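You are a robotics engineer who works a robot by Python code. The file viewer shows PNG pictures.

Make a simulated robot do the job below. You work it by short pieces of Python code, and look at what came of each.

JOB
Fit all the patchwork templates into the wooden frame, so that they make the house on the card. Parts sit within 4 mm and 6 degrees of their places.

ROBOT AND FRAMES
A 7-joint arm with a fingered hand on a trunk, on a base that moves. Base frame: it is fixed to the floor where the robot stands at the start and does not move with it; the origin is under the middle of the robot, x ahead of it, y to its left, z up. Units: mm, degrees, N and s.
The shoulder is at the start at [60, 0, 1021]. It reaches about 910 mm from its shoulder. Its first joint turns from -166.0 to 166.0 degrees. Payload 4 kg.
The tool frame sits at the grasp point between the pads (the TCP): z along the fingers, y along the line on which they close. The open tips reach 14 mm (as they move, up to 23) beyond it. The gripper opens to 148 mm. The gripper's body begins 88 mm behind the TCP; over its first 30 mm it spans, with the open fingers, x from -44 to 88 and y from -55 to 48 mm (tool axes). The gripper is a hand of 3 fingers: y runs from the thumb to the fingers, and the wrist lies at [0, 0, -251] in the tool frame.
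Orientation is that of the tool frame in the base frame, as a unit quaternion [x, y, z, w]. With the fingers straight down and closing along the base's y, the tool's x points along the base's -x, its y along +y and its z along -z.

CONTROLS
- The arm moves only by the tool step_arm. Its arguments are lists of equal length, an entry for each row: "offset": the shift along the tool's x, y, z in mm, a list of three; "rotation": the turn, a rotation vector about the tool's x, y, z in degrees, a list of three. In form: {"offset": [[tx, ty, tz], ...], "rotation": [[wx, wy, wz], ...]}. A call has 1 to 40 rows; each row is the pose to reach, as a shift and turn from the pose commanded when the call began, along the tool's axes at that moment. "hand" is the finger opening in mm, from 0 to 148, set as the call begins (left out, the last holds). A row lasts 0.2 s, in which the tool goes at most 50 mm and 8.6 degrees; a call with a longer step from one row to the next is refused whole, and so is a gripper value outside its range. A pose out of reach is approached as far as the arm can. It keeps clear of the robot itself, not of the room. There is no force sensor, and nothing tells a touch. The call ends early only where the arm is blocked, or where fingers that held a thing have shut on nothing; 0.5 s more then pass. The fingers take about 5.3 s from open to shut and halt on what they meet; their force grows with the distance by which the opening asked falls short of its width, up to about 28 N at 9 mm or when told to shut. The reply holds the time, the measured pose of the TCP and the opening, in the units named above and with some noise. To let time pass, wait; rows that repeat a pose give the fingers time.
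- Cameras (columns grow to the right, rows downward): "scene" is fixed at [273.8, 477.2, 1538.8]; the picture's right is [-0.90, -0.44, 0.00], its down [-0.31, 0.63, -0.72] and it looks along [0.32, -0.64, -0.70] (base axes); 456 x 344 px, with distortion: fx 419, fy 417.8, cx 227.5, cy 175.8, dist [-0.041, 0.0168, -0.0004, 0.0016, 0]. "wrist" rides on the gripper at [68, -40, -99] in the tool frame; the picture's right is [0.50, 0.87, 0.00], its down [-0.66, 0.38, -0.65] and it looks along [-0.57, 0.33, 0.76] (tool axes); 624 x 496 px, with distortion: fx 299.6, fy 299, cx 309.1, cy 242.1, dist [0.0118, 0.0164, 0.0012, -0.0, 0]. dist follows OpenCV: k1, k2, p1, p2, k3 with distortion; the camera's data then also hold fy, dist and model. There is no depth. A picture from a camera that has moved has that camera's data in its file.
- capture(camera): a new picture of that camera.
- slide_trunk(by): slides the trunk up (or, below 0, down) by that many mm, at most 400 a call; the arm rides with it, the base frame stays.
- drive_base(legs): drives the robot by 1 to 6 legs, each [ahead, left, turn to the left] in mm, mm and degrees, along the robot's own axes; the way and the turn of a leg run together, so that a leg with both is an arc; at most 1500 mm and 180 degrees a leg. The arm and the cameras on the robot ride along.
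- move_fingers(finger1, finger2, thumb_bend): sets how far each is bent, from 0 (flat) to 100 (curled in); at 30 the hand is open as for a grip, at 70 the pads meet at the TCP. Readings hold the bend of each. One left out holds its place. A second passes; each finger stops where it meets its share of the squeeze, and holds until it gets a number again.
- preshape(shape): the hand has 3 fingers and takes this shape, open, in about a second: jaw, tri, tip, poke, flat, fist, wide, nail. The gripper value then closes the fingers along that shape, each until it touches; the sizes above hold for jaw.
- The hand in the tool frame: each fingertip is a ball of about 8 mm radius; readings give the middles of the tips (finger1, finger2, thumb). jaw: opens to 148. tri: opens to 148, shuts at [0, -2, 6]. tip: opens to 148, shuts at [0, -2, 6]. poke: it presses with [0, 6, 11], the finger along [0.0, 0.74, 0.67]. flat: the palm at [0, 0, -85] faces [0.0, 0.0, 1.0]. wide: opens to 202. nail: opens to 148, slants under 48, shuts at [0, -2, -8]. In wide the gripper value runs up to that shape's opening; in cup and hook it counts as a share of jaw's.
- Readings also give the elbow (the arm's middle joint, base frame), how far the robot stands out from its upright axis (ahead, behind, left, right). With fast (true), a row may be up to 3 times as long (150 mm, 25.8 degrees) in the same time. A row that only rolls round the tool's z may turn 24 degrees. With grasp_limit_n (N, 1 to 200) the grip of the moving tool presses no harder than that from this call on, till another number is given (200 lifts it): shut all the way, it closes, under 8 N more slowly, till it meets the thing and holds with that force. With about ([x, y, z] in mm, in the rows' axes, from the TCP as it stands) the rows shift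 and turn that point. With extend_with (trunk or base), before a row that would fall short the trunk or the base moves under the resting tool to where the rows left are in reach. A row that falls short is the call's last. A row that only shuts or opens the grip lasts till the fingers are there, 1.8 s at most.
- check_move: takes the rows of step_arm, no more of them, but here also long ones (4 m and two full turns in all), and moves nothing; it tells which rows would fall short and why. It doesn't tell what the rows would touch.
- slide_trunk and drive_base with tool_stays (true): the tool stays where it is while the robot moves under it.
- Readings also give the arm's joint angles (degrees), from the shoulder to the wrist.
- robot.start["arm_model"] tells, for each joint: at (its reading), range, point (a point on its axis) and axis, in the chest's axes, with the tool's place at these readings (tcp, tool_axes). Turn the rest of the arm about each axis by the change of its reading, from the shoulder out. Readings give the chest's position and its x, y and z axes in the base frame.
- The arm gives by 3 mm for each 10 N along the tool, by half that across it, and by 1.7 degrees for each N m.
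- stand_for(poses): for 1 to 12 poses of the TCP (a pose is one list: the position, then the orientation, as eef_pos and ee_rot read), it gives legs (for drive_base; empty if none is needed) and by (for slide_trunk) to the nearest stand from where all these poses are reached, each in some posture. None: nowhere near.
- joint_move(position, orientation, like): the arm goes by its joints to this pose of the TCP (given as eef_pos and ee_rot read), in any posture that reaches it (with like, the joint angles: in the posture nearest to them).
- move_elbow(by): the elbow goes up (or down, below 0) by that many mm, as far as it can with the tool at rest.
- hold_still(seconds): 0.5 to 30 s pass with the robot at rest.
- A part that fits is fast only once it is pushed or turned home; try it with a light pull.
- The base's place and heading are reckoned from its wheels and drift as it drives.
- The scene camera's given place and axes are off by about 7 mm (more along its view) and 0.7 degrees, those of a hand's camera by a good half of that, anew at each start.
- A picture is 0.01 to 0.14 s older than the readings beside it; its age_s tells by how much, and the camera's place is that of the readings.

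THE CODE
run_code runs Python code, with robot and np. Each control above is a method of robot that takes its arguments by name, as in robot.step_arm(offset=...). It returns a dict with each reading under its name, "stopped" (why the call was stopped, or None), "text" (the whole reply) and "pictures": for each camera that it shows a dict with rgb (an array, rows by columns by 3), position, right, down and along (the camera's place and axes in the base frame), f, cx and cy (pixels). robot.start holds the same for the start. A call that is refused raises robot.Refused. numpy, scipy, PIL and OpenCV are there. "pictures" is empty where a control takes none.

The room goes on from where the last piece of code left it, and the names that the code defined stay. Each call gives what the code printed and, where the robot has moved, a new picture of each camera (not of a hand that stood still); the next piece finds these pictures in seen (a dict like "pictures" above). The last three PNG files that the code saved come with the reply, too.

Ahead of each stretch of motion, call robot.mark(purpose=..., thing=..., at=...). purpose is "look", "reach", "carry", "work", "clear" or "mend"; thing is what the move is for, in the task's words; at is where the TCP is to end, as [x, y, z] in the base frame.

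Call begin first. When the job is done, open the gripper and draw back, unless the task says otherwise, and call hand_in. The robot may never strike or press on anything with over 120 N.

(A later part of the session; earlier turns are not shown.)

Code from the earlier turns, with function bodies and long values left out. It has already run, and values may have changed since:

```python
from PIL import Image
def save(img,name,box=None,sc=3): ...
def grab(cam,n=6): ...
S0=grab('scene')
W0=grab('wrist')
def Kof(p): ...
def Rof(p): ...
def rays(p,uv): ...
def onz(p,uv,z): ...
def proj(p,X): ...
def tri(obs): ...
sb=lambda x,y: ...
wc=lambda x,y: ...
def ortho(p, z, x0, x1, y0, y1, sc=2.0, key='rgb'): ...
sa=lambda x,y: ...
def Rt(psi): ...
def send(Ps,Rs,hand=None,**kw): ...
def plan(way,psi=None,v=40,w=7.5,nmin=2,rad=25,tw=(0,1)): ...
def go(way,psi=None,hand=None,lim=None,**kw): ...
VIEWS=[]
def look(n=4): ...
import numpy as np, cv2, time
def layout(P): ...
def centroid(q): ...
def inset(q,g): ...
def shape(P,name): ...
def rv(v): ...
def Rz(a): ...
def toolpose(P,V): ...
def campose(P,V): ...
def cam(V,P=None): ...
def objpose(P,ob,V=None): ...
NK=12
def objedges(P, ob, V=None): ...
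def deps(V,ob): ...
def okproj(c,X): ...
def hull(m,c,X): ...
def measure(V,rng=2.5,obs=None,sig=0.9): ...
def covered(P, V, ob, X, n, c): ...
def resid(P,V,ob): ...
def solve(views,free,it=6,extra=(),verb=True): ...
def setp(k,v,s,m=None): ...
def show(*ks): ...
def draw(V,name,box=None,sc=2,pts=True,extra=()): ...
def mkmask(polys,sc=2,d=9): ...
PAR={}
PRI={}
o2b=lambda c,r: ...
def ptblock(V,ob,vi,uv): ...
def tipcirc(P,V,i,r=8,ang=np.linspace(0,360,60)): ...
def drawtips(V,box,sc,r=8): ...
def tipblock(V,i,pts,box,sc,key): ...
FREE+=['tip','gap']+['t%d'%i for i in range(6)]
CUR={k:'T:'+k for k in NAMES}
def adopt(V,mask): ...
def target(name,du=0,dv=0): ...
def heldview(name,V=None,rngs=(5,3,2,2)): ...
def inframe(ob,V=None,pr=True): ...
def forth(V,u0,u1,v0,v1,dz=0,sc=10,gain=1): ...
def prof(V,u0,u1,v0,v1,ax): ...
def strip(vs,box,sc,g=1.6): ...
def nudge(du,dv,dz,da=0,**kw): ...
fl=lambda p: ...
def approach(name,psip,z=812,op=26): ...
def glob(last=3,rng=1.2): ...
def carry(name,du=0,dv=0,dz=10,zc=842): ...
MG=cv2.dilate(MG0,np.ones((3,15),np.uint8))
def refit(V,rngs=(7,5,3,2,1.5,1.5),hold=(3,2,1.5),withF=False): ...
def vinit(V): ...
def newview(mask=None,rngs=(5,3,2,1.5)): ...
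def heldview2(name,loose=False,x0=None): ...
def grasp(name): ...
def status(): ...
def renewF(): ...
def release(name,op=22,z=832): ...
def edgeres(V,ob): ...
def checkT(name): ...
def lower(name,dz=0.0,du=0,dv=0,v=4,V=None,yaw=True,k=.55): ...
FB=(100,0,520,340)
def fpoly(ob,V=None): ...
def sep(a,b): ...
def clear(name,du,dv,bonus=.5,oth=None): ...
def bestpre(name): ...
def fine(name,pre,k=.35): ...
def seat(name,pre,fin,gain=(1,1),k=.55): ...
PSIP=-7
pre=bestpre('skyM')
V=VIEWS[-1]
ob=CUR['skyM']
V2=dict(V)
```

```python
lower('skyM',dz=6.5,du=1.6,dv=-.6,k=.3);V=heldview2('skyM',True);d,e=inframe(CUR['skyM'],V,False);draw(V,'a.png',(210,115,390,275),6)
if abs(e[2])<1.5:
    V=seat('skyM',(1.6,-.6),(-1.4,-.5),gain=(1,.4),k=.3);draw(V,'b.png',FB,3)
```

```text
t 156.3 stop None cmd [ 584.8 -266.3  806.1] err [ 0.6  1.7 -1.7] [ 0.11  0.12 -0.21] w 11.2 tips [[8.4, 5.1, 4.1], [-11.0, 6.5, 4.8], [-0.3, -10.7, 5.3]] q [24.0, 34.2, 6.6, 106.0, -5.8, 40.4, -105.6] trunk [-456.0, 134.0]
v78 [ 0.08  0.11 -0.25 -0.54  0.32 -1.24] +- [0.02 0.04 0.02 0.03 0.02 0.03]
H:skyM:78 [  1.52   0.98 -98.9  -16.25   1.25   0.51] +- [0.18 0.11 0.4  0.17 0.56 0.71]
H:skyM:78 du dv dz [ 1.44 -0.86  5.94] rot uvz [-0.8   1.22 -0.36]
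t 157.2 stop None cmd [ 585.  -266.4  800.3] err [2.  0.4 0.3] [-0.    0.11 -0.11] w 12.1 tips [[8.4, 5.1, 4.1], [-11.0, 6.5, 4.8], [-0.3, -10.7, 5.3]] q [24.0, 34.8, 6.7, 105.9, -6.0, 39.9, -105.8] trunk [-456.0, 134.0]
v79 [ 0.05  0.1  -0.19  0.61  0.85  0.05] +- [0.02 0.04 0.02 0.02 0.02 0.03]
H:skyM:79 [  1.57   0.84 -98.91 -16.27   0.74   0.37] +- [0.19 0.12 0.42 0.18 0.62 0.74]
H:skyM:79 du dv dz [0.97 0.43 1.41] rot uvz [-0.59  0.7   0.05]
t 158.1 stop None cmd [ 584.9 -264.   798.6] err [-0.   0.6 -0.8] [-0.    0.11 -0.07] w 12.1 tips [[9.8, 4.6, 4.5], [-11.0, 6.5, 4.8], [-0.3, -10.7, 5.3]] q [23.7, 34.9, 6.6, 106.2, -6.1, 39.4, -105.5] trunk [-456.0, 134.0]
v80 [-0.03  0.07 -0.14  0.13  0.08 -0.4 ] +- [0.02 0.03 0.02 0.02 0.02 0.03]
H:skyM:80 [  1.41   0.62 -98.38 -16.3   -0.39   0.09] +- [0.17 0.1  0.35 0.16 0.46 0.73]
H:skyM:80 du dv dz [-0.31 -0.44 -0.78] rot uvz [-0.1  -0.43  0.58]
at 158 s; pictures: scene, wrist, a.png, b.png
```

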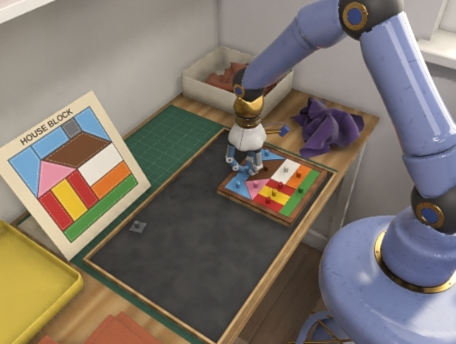

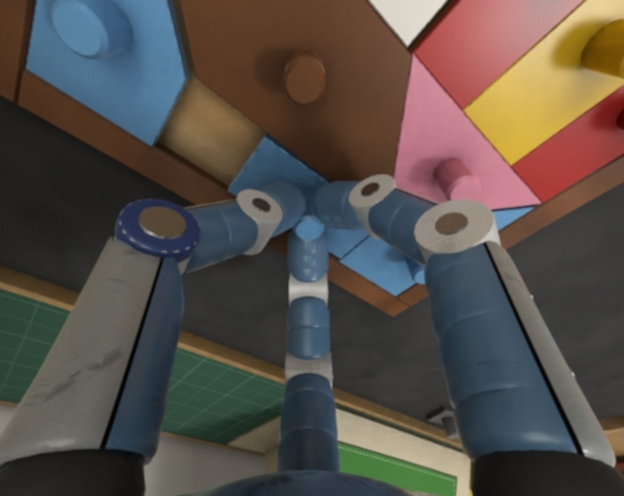

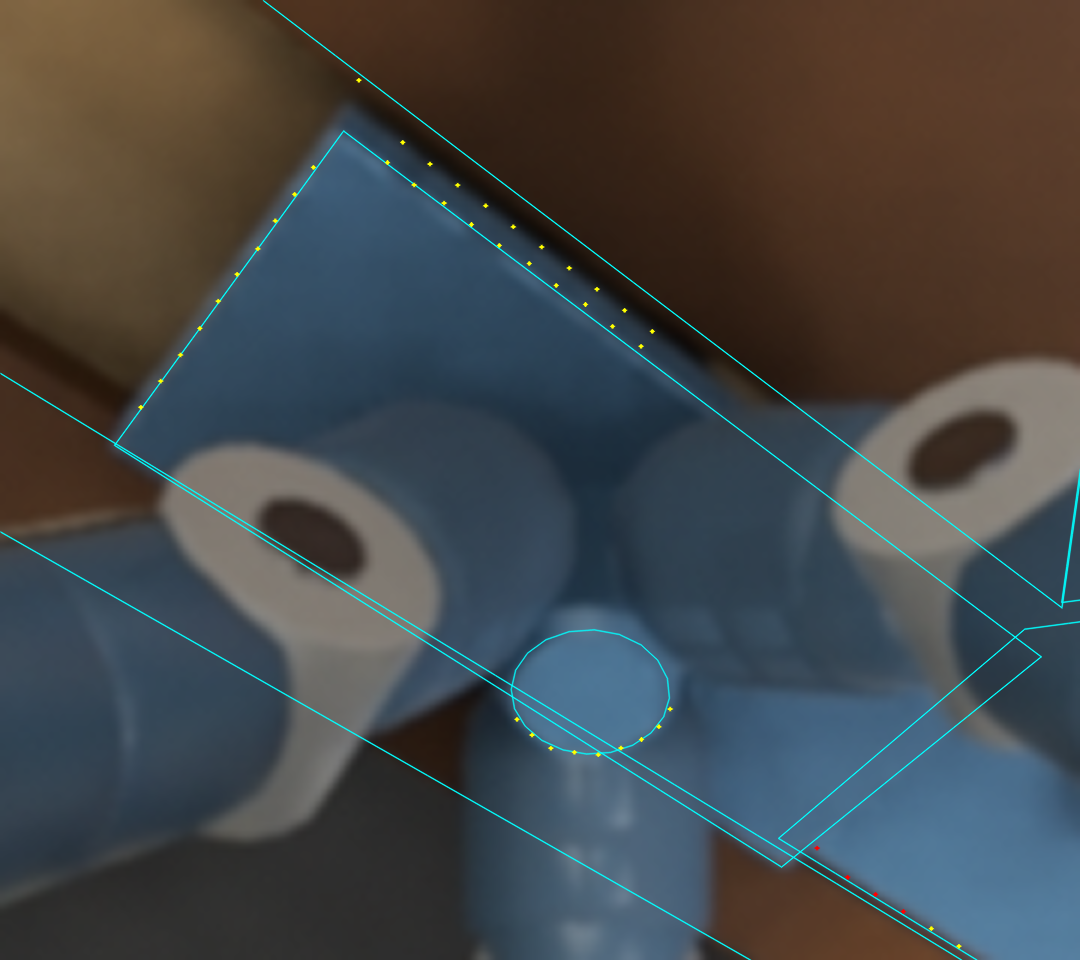

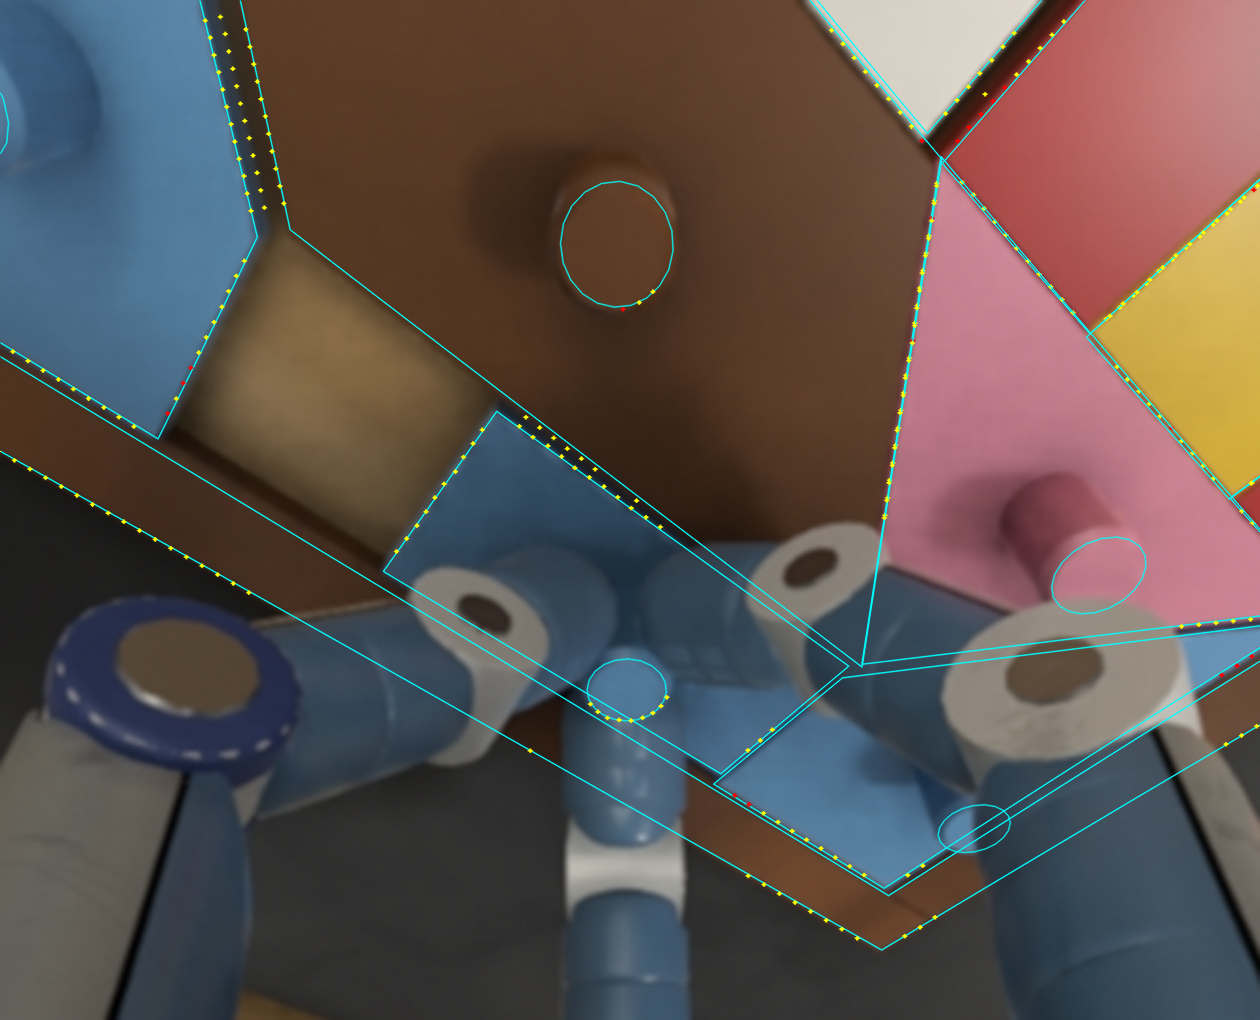

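```python
nudge(-1.4,0,.2,da=-.3);V=heldview2('skyM')
V=release('skyM');draw(V,'a.png',(0,0,624,400),2)
c=cam(S0);print('card bottom',onz(c,[sa(908,633),sa(412,1088)],764).round());print('card top',tri([(c,sa(552,62)),(cam(W0),wc(268,1428))]));show('T:chim');bestpre('chim')
```

```text
t 159.0 stop None cmd [ 585.1 -262.6  798.8] err [-0.6 -0.8  0. ] [-0.01  0.34  0.23] w 11.5 tips [[9.8, 4.6, 4.5], [-11.0, 6.5, 4.8], [-0.3, -10.7, 5.3]] q [23.5, 34.9, 6.6, 106.2, -6.1, 39.5, -105.3] trunk [-456.0, 134.0]
v81 [-0.05  0.16  0.15  0.16 -0.35 -0.45] +- [0.02 0.03 0.02 0.02 0.02 0.03]
H:skyM:81 [  1.34   0.45 -98.39 -16.34   0.12  -0.18] +- [0.17 0.12 0.38 0.17 0.62 0.75]
H:skyM:81 du dv dz [-1.1  -0.42 -0.67] rot uvz [-0.    0.08  0.57]
t 161.2 stop None cmd [ 585.1 -262.6  832. ] err [-2.1 -0.3 -1. ] [-0.01  0.34  0.23] w 22.3 tips [[15.9, 8.4, 4.8], [-15.6, 8.0, 6.3], [0.2, -19.2, 6.7]] q [24.2, 31.0, 7.4, 105.7, -5.5, 43.9, -105.9] trunk [-456.0, 134.0]
v82 [ 0.09  0.28  0.27 -1.27  0.03 -0.36] +- [0.04 0.05 0.03 0.08 0.1  0.05]
F:green:82 du dv dz [-0.27 -1.26 -0.27] rot uvz [0.   0.   0.15]
F:redL:82 du dv dz [-0.49 -0.82 -0.19] rot uvz [ 0.02 -0.04 -0.1 ]
F:yellow:82 du dv dz [-1.37 -0.91 -0.4 ] rot uvz [-0.02 -0.14  0.06]
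F:redR:82 du dv dz [-2.21 -1.   -0.21] rot uvz [-0.    0.04 -0.55]
F:orange:82 du dv dz [ 0.68 -1.85 -0.27] rot uvz [0.   0.   0.05]
F:white:82 du dv dz [ 0.73 -1.54 -0.27] rot uvz [ 0.   -0.   -0.32]
F:gable:82 du dv dz [-1.36 -1.28 -0.28] rot uvz [ 0.   -0.03 -0.26]
F:roof:82 du dv dz [-2.03 -1.7  -0.03] rot uvz [-0.02  0.12 -0.34]
F:skyL:82 du dv dz [-0.56  0.75 -0.32] rot uvz [-0.04 -0.01 -0.17]
F:skyM:82 du dv dz [-1.02 -0.56 -0.36] rot uvz [-0.21  0.01  0.83]
F:skyR:82 du dv dz [ 0.26  0.53 -0.39] rot uvz [ 0.05  0.05 -0.36]
card bottom [[ 794. -126.  764.]
 [ 828.  154.  764.]]
card top (array([ 932.72196318, -141.46580072, 1007.24895412]), [np.float64(0.003399328387758274), np.float64(0.0033993283879901375)])
T:chim [742.27   7.57 -80.94] +- [0.15 0.13 0.13]
best [ 1.13 -0.2   0.  ] {'roof': 2.4, 'skyM': 1.3, 'skyR': 1.1, 'frame': 1.2}
at 161 s; pictures: scene, wrist, a.png
```

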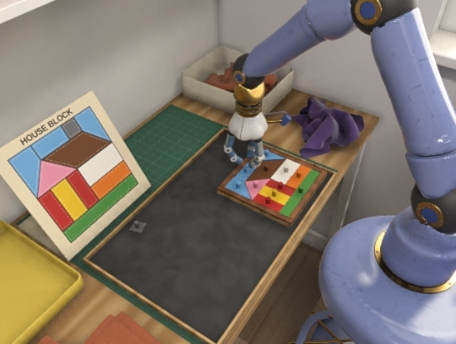

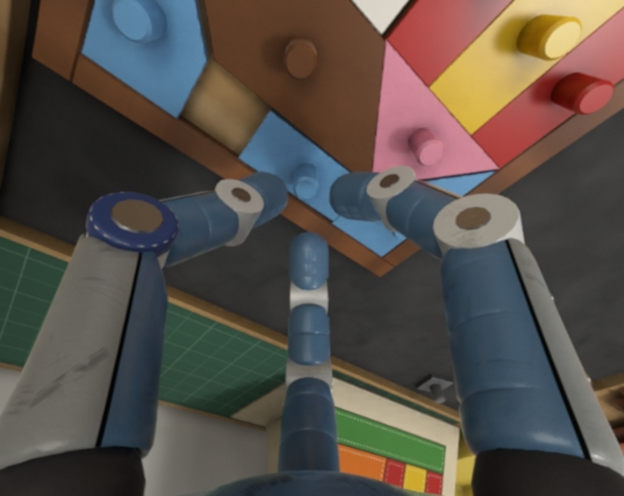

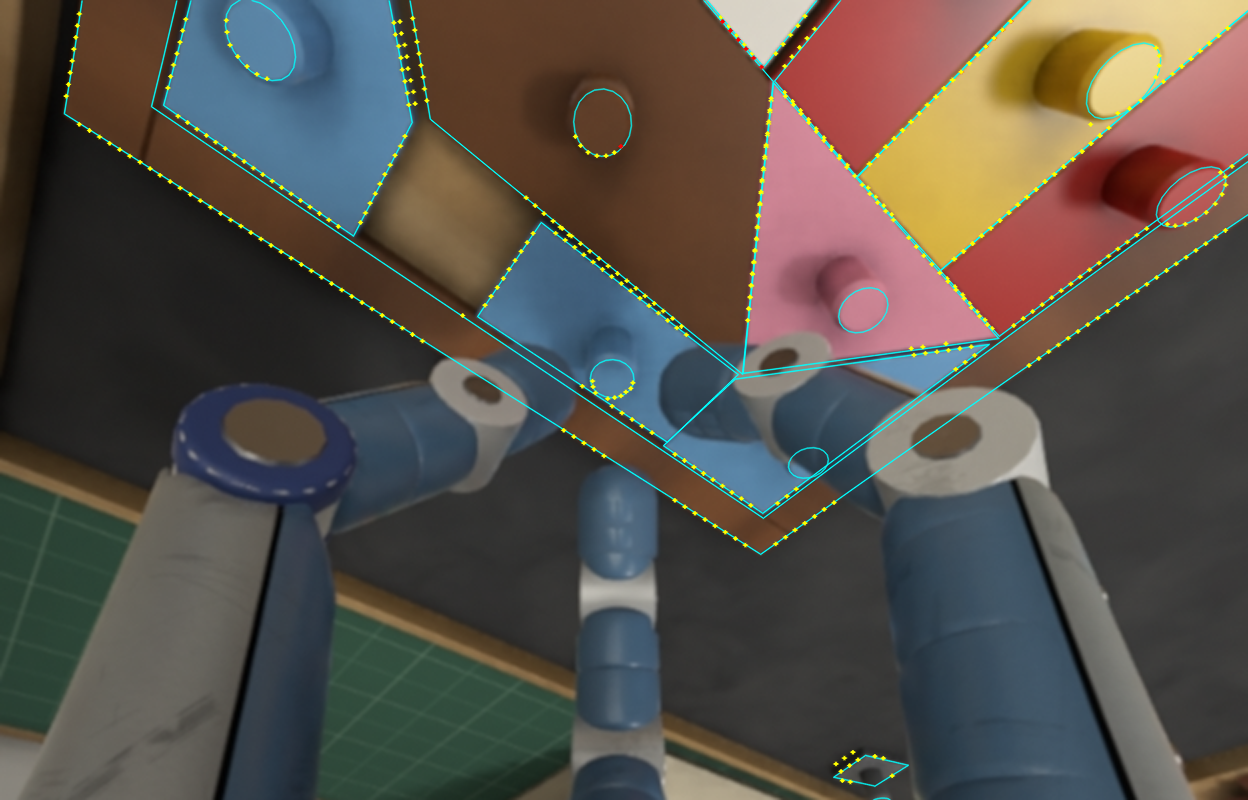

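```python
PSIP=-7
V=approach('chim',PSIP);glob(1,1.5);pre=bestpre('chim');draw(V,'a.png')
if checkT('chim'):
    G=grasp('chim');V=carry('chim',-.3,-.5,dz=8);draw(G,'b.png',(210,115,410,275),6);draw(V,'c.png',FB,3)
```

```text
pick yaw 9.14838586408149
t 163.8 stop None cmd [742.3   7.6 812. ] err [-2.   0.2  1.3] [-0.04  0.46  0.03] w 26.0 tips [[17.5, 9.9, 4.8], [-19.0, 10.1, 5.3], [0.4, -21.0, 6.1]] q [-7.5, 55.7, 9.1, 62.6, -8.3, 62.6, -82.7] trunk [-456.0, 134.0]
v83 [-0.03  0.44  0.02 -1.36 -0.13  0.56] +- [0.1  0.1  0.1  0.18 0.17 0.4 ]
n 25623 med|r| 0.48 out 0.01
best [ 1.14 -0.4   0.  ] {'roof': 2.3, 'skyM': 1.1, 'skyR': 1.3, 'frame': 1.2}
chim edges 27 4 med 0.89
t 165.3 stop None cmd [742.7   7.6 787. ] err [1.5 1.2 1.4] [-0.04  0.46  0.03] w 26.0 tips [[17.5, 9.9, 4.8], [-19.0, 10.1, 5.3], [0.4, -21.0, 6.1]] q [-7.7, 58.1, 8.9, 62.4, -8.6, 60.4, -82.5] trunk [-456.0, 134.0]
off [0.24 1.14 0.64]
t 166.7 stop None cmd [742.5   6.6 786.5] err [0.1 0.1 0.4] [-0.03  0.34  0.03] w 7.4 tips [[10.1, 6.7, 4.9], [-10.8, 7.6, 5.9], [0.2, -10.0, 6.4]] q [-7.5, 57.9, 8.9, 63.1, -8.7, 59.9, -82.6] trunk [-456.0, 134.0]
v85 [-0.03  0.34  0.03 -0.44 -0.32  0.51] +- [0.1 0.1 0.1 0.7 0.7 0.7]
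H:chim:85 [  1.29   1.49 -86.86 -16.66   0.02  -0.24] +- [0.21 0.22 1.36 0.15 0.69 0.67]
lift at grip -0.07235227631167618
t 170.1 stop None cmd [ 578.9 -311.9  807.3] err [-1.  -1.1  1. ] [0.01 0.11 0.13] w 6.7 tips [[10.1, 6.7, 4.9], [-10.8, 7.6, 5.9], [0.2, -10.0, 6.4]] q [26.7, 35.2, 2.9, 103.1, -2.6, 41.9, -102.5] trunk [-456.0, 134.0]
v86 [ 0.05  0.17  0.2  -0.38 -1.3   0.82] +- [0.02 0.04 0.02 0.03 0.03 0.04]
H:chim:86 [  0.83   1.37 -86.11 -16.5   -0.07  -0.39] +- [0.27 0.28 1.55 0.2  0.96 0.94]
H:chim:86 du dv dz [ 1.12 -1.24  8.99] rot uvz [ 0.21 -0.06  0.94]
at 170 s; pictures: scene, wrist, a.png, b.png, c.png
```

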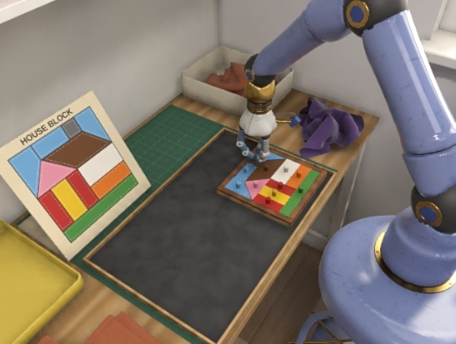

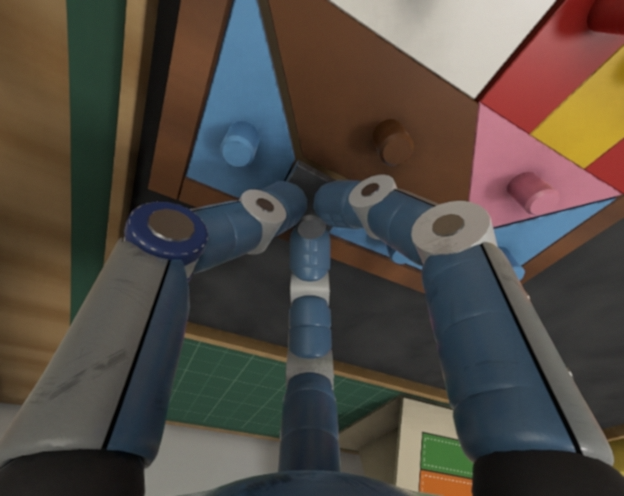

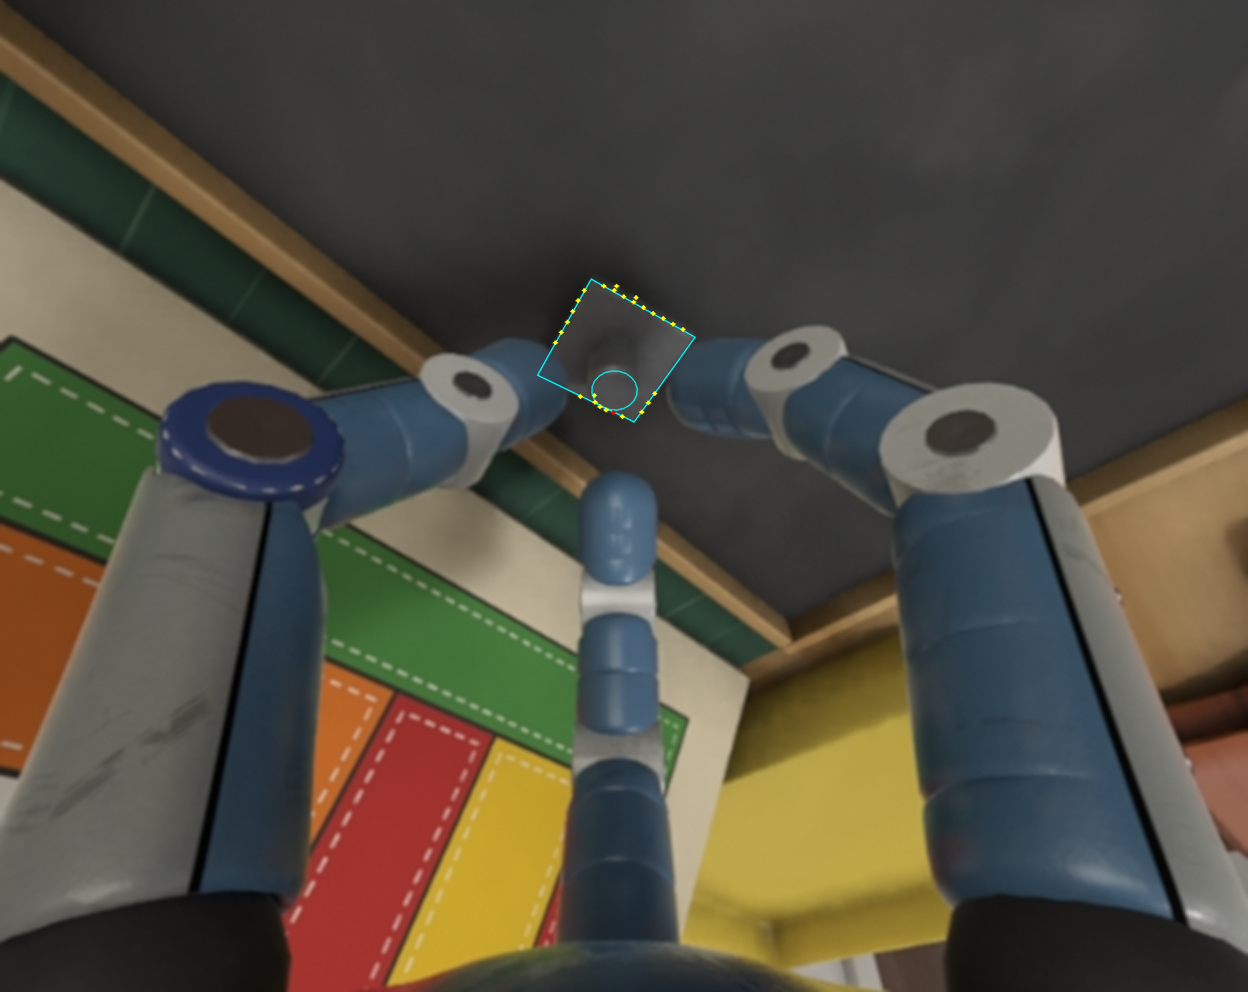

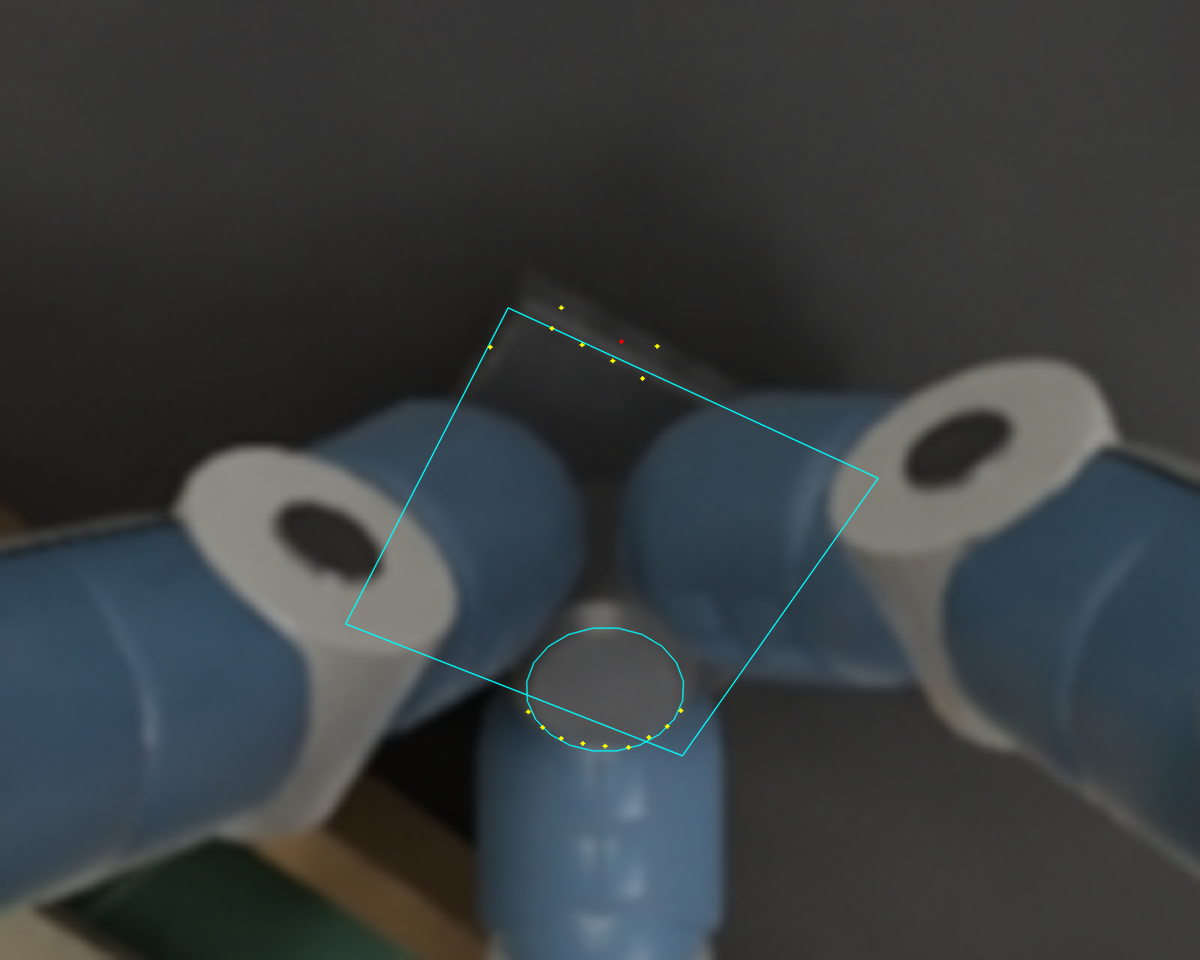

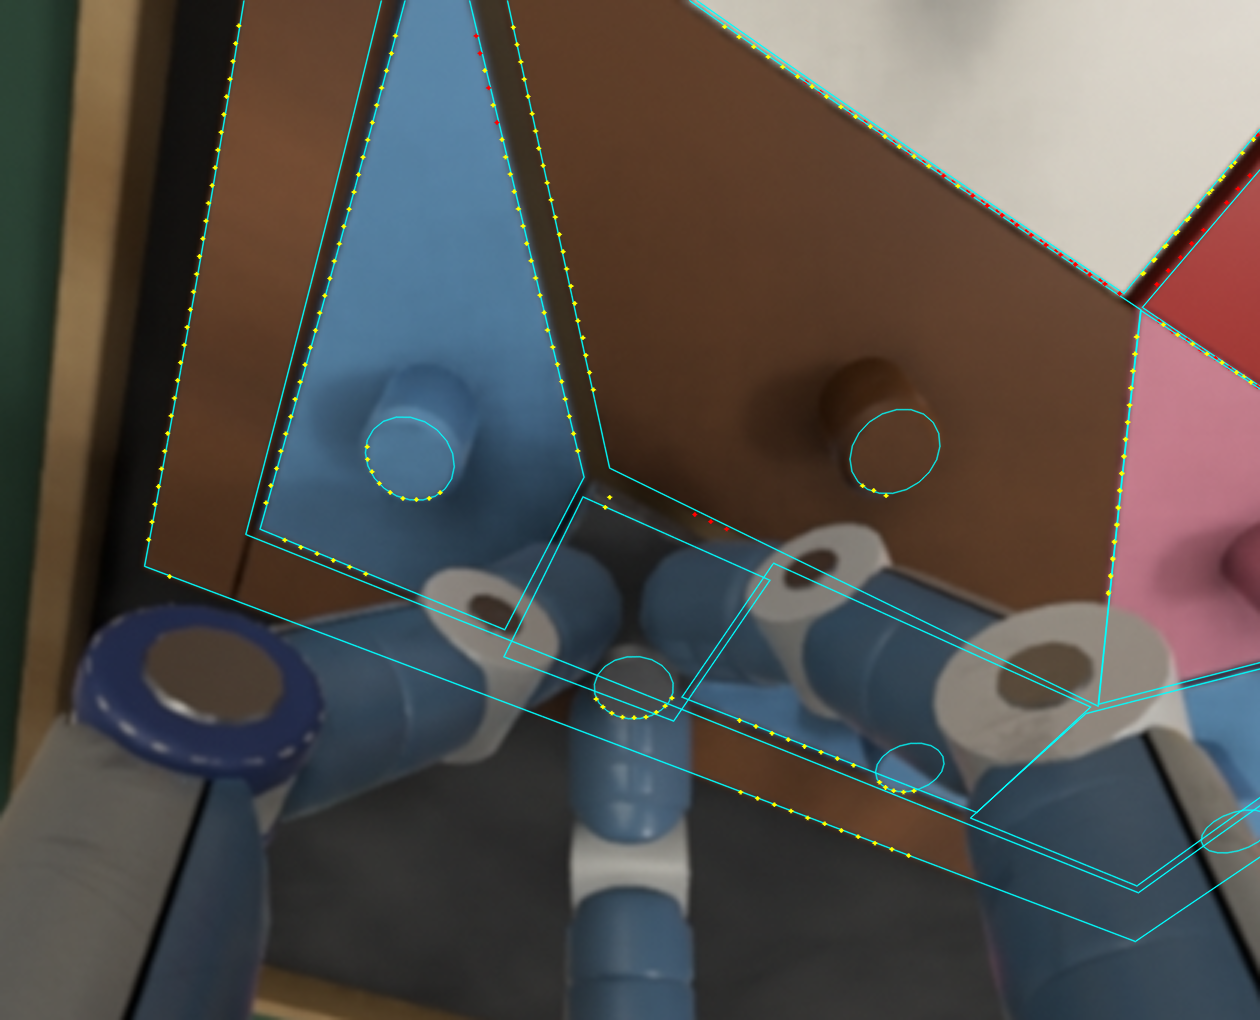

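```python
V=VIEWS[-1];V['rgbf']=grab('wrist',12)['rgbf'];ob=CUR['chim']
def bright(V,g=3): V2=dict(V);V2['rgb']=np.clip((V['rgbf']-10)*g,0,255).astype(np.uint8);return V2
CB=(265,145,355,250)
PAR[ob][:]=[.8,1.5,-91.5,-16.6,0,0]
Image.fromarray(np.hstack([cv2.resize(bright(V)['rgb'][CB[1]:CB[3],CB[0]:CB[2]],None,fx=8,fy=8,interpolation=cv2.INTER_CUBIC),draw(bright(V),None,CB,8,pts=False)])).save('a.png')
```

```text
at 170 s; pictures: a.png
```

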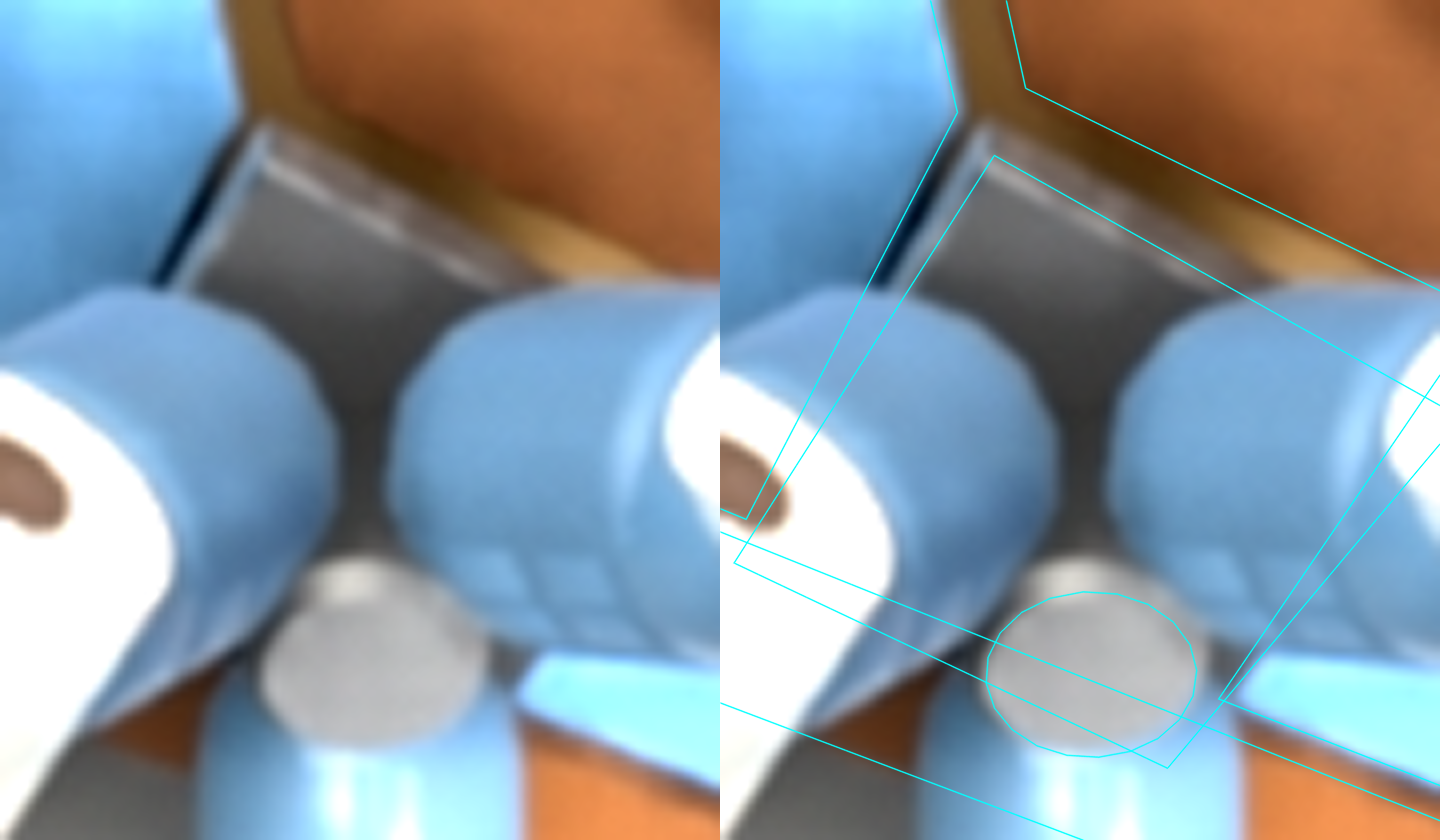

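```python
def manual(V,ob,pts,box,sc):
    measure(V,1.5,[ob]);o=V['obs'][ob];keep=(o[0]>=4)&(o[0]<4+NK)
    e=np.array([p[0] for p in pts]);uv=(np.array([p[1:] for p in pts],float)+.5)/sc-.5+box[:2]
    n=cv2.undistortPoints(uv.reshape(-1,1,2),Kof(V),V['dist']).reshape(-1,2)
    V['obs'][ob]=(np.r_[o[0][keep],e],np.r_[o[1][keep],np.c_[n,np.ones(len(n))]],np.r_[o[2][keep]*1.5,np.full(len(e),.3)],np.r_[o[3][keep],uv],np.r_[o[4][keep],np.zeros(len(e))])
PRI[ob]=(np.array([.8,1.5,-91,-16.6,0,0]),np.array([2,2,4,.25,1,1]))
manual(V,ob,[(0,280,165),(0,380,222),(0,480,279),(24,278,120),(24,400,192),(24,530,270),(25,252,136),(25,214,200),(25,170,275),(3,540,660),(3,520,690)],CB,8)
solve([V],[ob],it=12);show(ob);inframe(ob,V);HC=PAR[ob].copy();VC=V
draw(bright(V),'a.png',CB,8);
```

```text
n 20 med|r| 0.5 out 0.05
H:chim:86 [  0.97   1.42 -90.21 -16.59   0.25  -0.45] +- [0.21 0.14 0.78 0.23 0.59 0.84]
H:chim:86 du dv dz [ 1.07 -1.1   8.89] rot uvz [ 0.28  0.26 -3.16]
at 170 s; pictures: a.png
```

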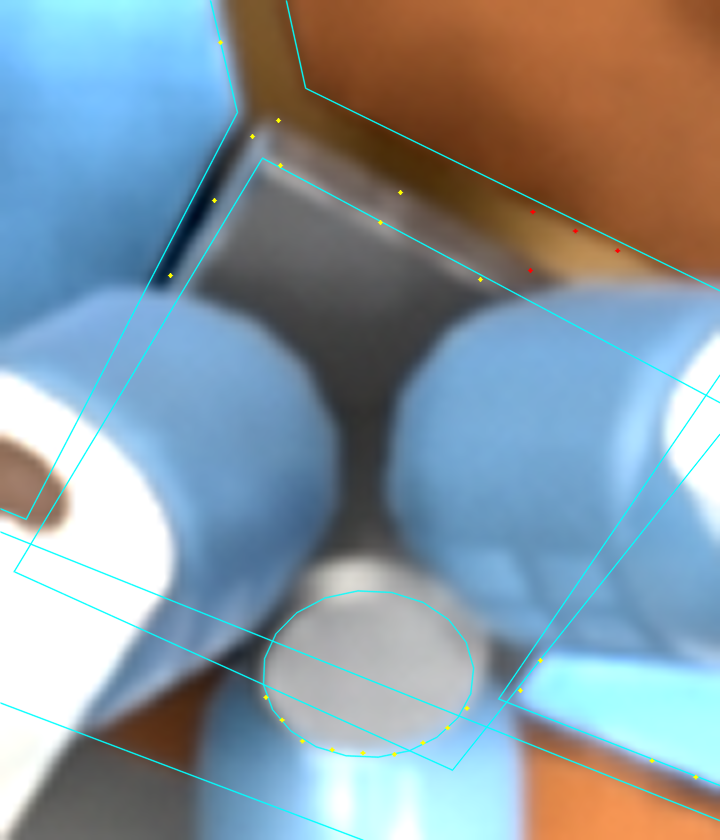

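```python
HC[2]=-90.6;PAR[ob][:]=HC
def chimview():
    V=look();ob='H:chim:%d'%V['id'];setp(ob,HC,.01);CUR['chim']=ob;adopt(V,MG);vinit(V);refit(V,(5,3,2,1.5,1.5),());show('v%d'%V['id']);d,e=inframe(ob,V)
    print({k:round(float(x),1) for k,x in clear('chim',*d[:2]).items() if x<6});return V,d
lower('chim',dz=5.8,du=-.35,dv=-.5,k=.35);V,d=chimview();draw(bright(V),'a.png',CB,8,pts=False);
```

```text
t 170.9 stop None cmd [ 579.6 -311.   804.4] err [-0.  -2.  -0.6] [-0.1   0.24 -0.2 ] w 6.7 tips [[10.1, 6.7, 4.9], [-10.8, 7.6, 5.9], [0.2, -10.0, 6.4]] q [27.1, 35.6, 3.6, 103.1, -3.4, 41.5, -104.8] trunk [-456.0, 134.0]
v87 [ 0.01  0.23 -0.14 -0.24 -0.86  0.22] +- [0.02 0.04 0.02 0.02 0.02 0.04]
H:chim:87 du dv dz [-0.38 -0.51  5.38] rot uvz [ 0.22  0.23 -0.34]
{'roof': 1.8, 'skyM': 1.2, 'skyR': 1.3, 'frame': 1.7}
at 171 s; pictures: scene, wrist, a.png
```

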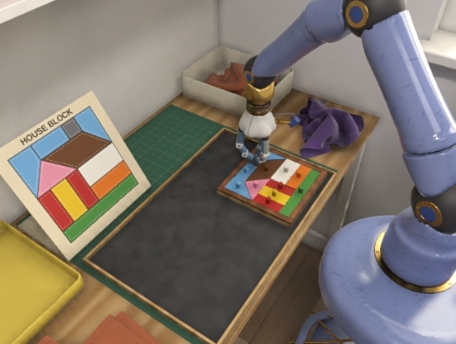

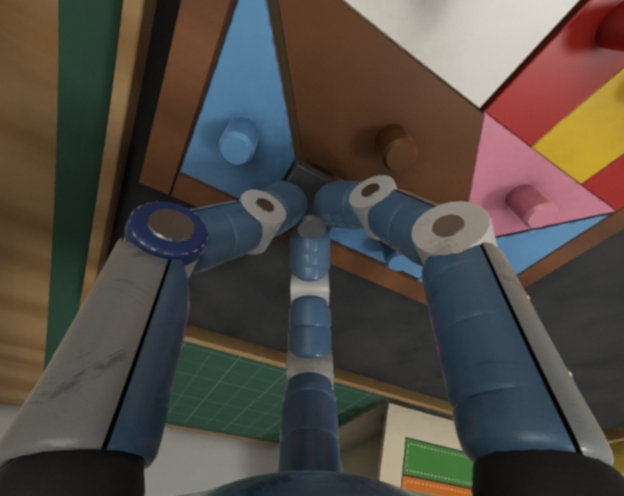

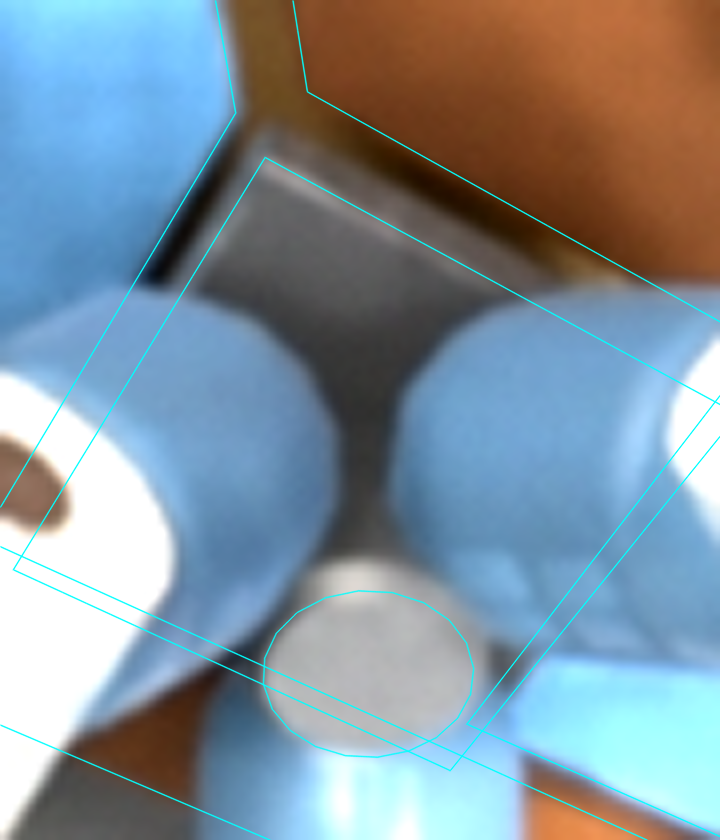

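```python
nudge(.15,0,-5.7,da=.2);V,d=chimview();draw(bright(V),'a.png',CB,8,pts=False);
```

```text
t 171.6 stop None cmd [ 579.6 -311.1  798.7] err [ 0.5 -1.3  0.4] [0.12 0.11 0.06] w 6.7 tips [[10.1, 6.7, 4.9], [-10.8, 7.6, 5.9], [0.2, -10.0, 6.4]] q [27.2, 36.3, 3.7, 103.1, -3.5, 40.9, -105.2] trunk [-456.0, 134.0]
v88 [ 0.04  0.25  0.13  0.28 -1.    0.71] +- [0.02 0.04 0.02 0.02 0.02 0.04]
H:chim:88 du dv dz [-0.18  0.    0.16] rot uvz [0.2  0.27 0.13]
{'roof': 2.4, 'skyM': 1.4, 'skyR': 1.1, 'frame': 1.2}
at 172 s; pictures: scene, wrist, a.png
```

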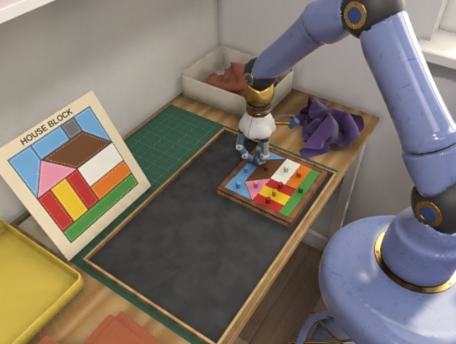

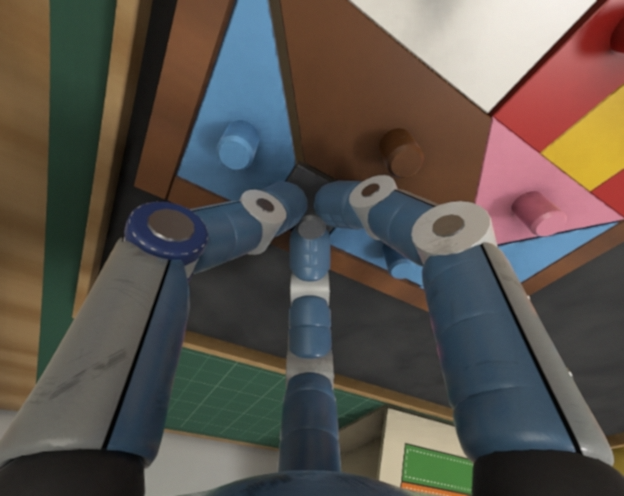

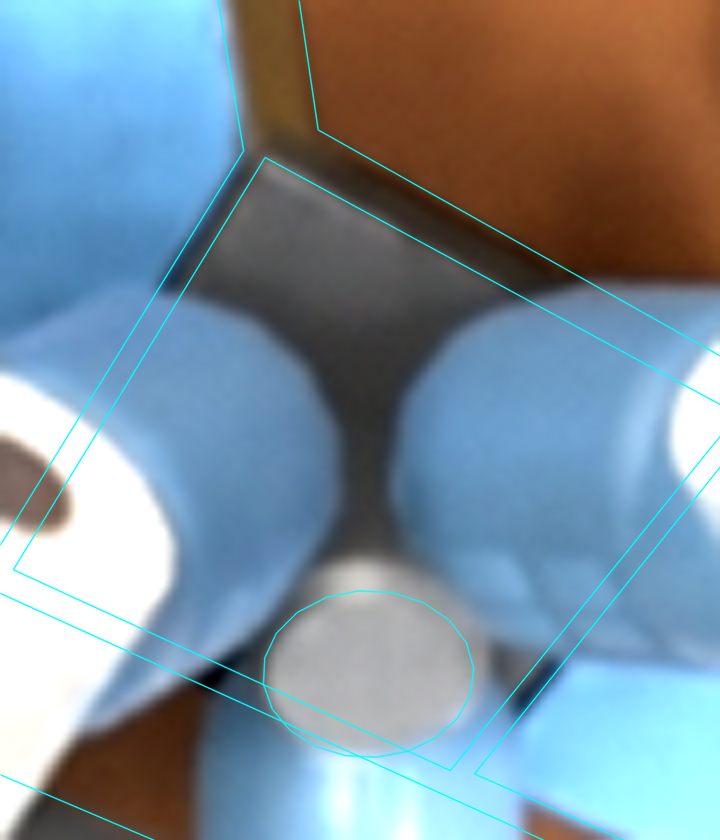

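```python
V=release('chim');draw(V,'a.png',(60,0,624,340),2);save(bright(V,2)['rgb'],'b.png',(180,60,440,270),5)
```

```text
t 173.8 stop None cmd [ 579.6 -311.1  832. ] err [-0.5  2.  -0.7] [0.01 0.11 0.06] w 22.2 tips [[16.2, 8.8, 6.3], [-16.8, 8.4, 6.0], [0.4, -19.3, 5.8]] q [27.4, 32.5, 4.2, 102.7, -3.3, 45.0, -105.2] trunk [-456.0, 134.0]
v89 [-0.03  0.08  0.08 -0.74  0.58  0.05] +- [0.05 0.07 0.04 0.13 0.08 0.1 ]
F:green:89 du dv dz [-0.3  -1.26 -0.23] rot uvz [0.   0.   0.16]
F:redL:89 du dv dz [-0.66 -0.57 -0.24] rot uvz [-0.01 -0.06 -0.11]
F:yellow:89 du dv dz [-1.42 -0.86 -0.23] rot uvz [-0.01 -0.   -0.25]
F:redR:89 du dv dz [-1.58 -0.84 -0.17] rot uvz [ 0.07  0.09 -0.07]
F:orange:89 du dv dz [ 0.65 -1.85 -0.23] rot uvz [0.   0.   0.06]
F:white:89 du dv dz [ 0.63 -1.39 -0.23] rot uvz [ 0.    0.   -0.17]
F:gable:89 du dv dz [-1.53 -1.32 -0.24] rot uvz [ 0.01 -0.05 -0.29]
F:roof:89 du dv dz [-2.18 -1.92 -0.13] rot uvz [ 0.04 -0.1  -0.27]
F:skyL:89 du dv dz [-0.48  0.66 -0.28] rot uvz [-0.02 -0.01 -0.31]
F:skyM:89 du dv dz [-1.23 -0.65 -0.23] rot uvz [-0.02  0.    0.8 ]
F:chim:89 du dv dz [-0.09 -0.12 -0.08] rot uvz [-0.15 -0.02 -0.22]
F:skyR:89 du dv dz [ 0.13  0.56 -0.47] rot uvz [ 0.05 -0.02 -0.51]
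at 174 s; pictures: scene, wrist, a.png, b.png
```

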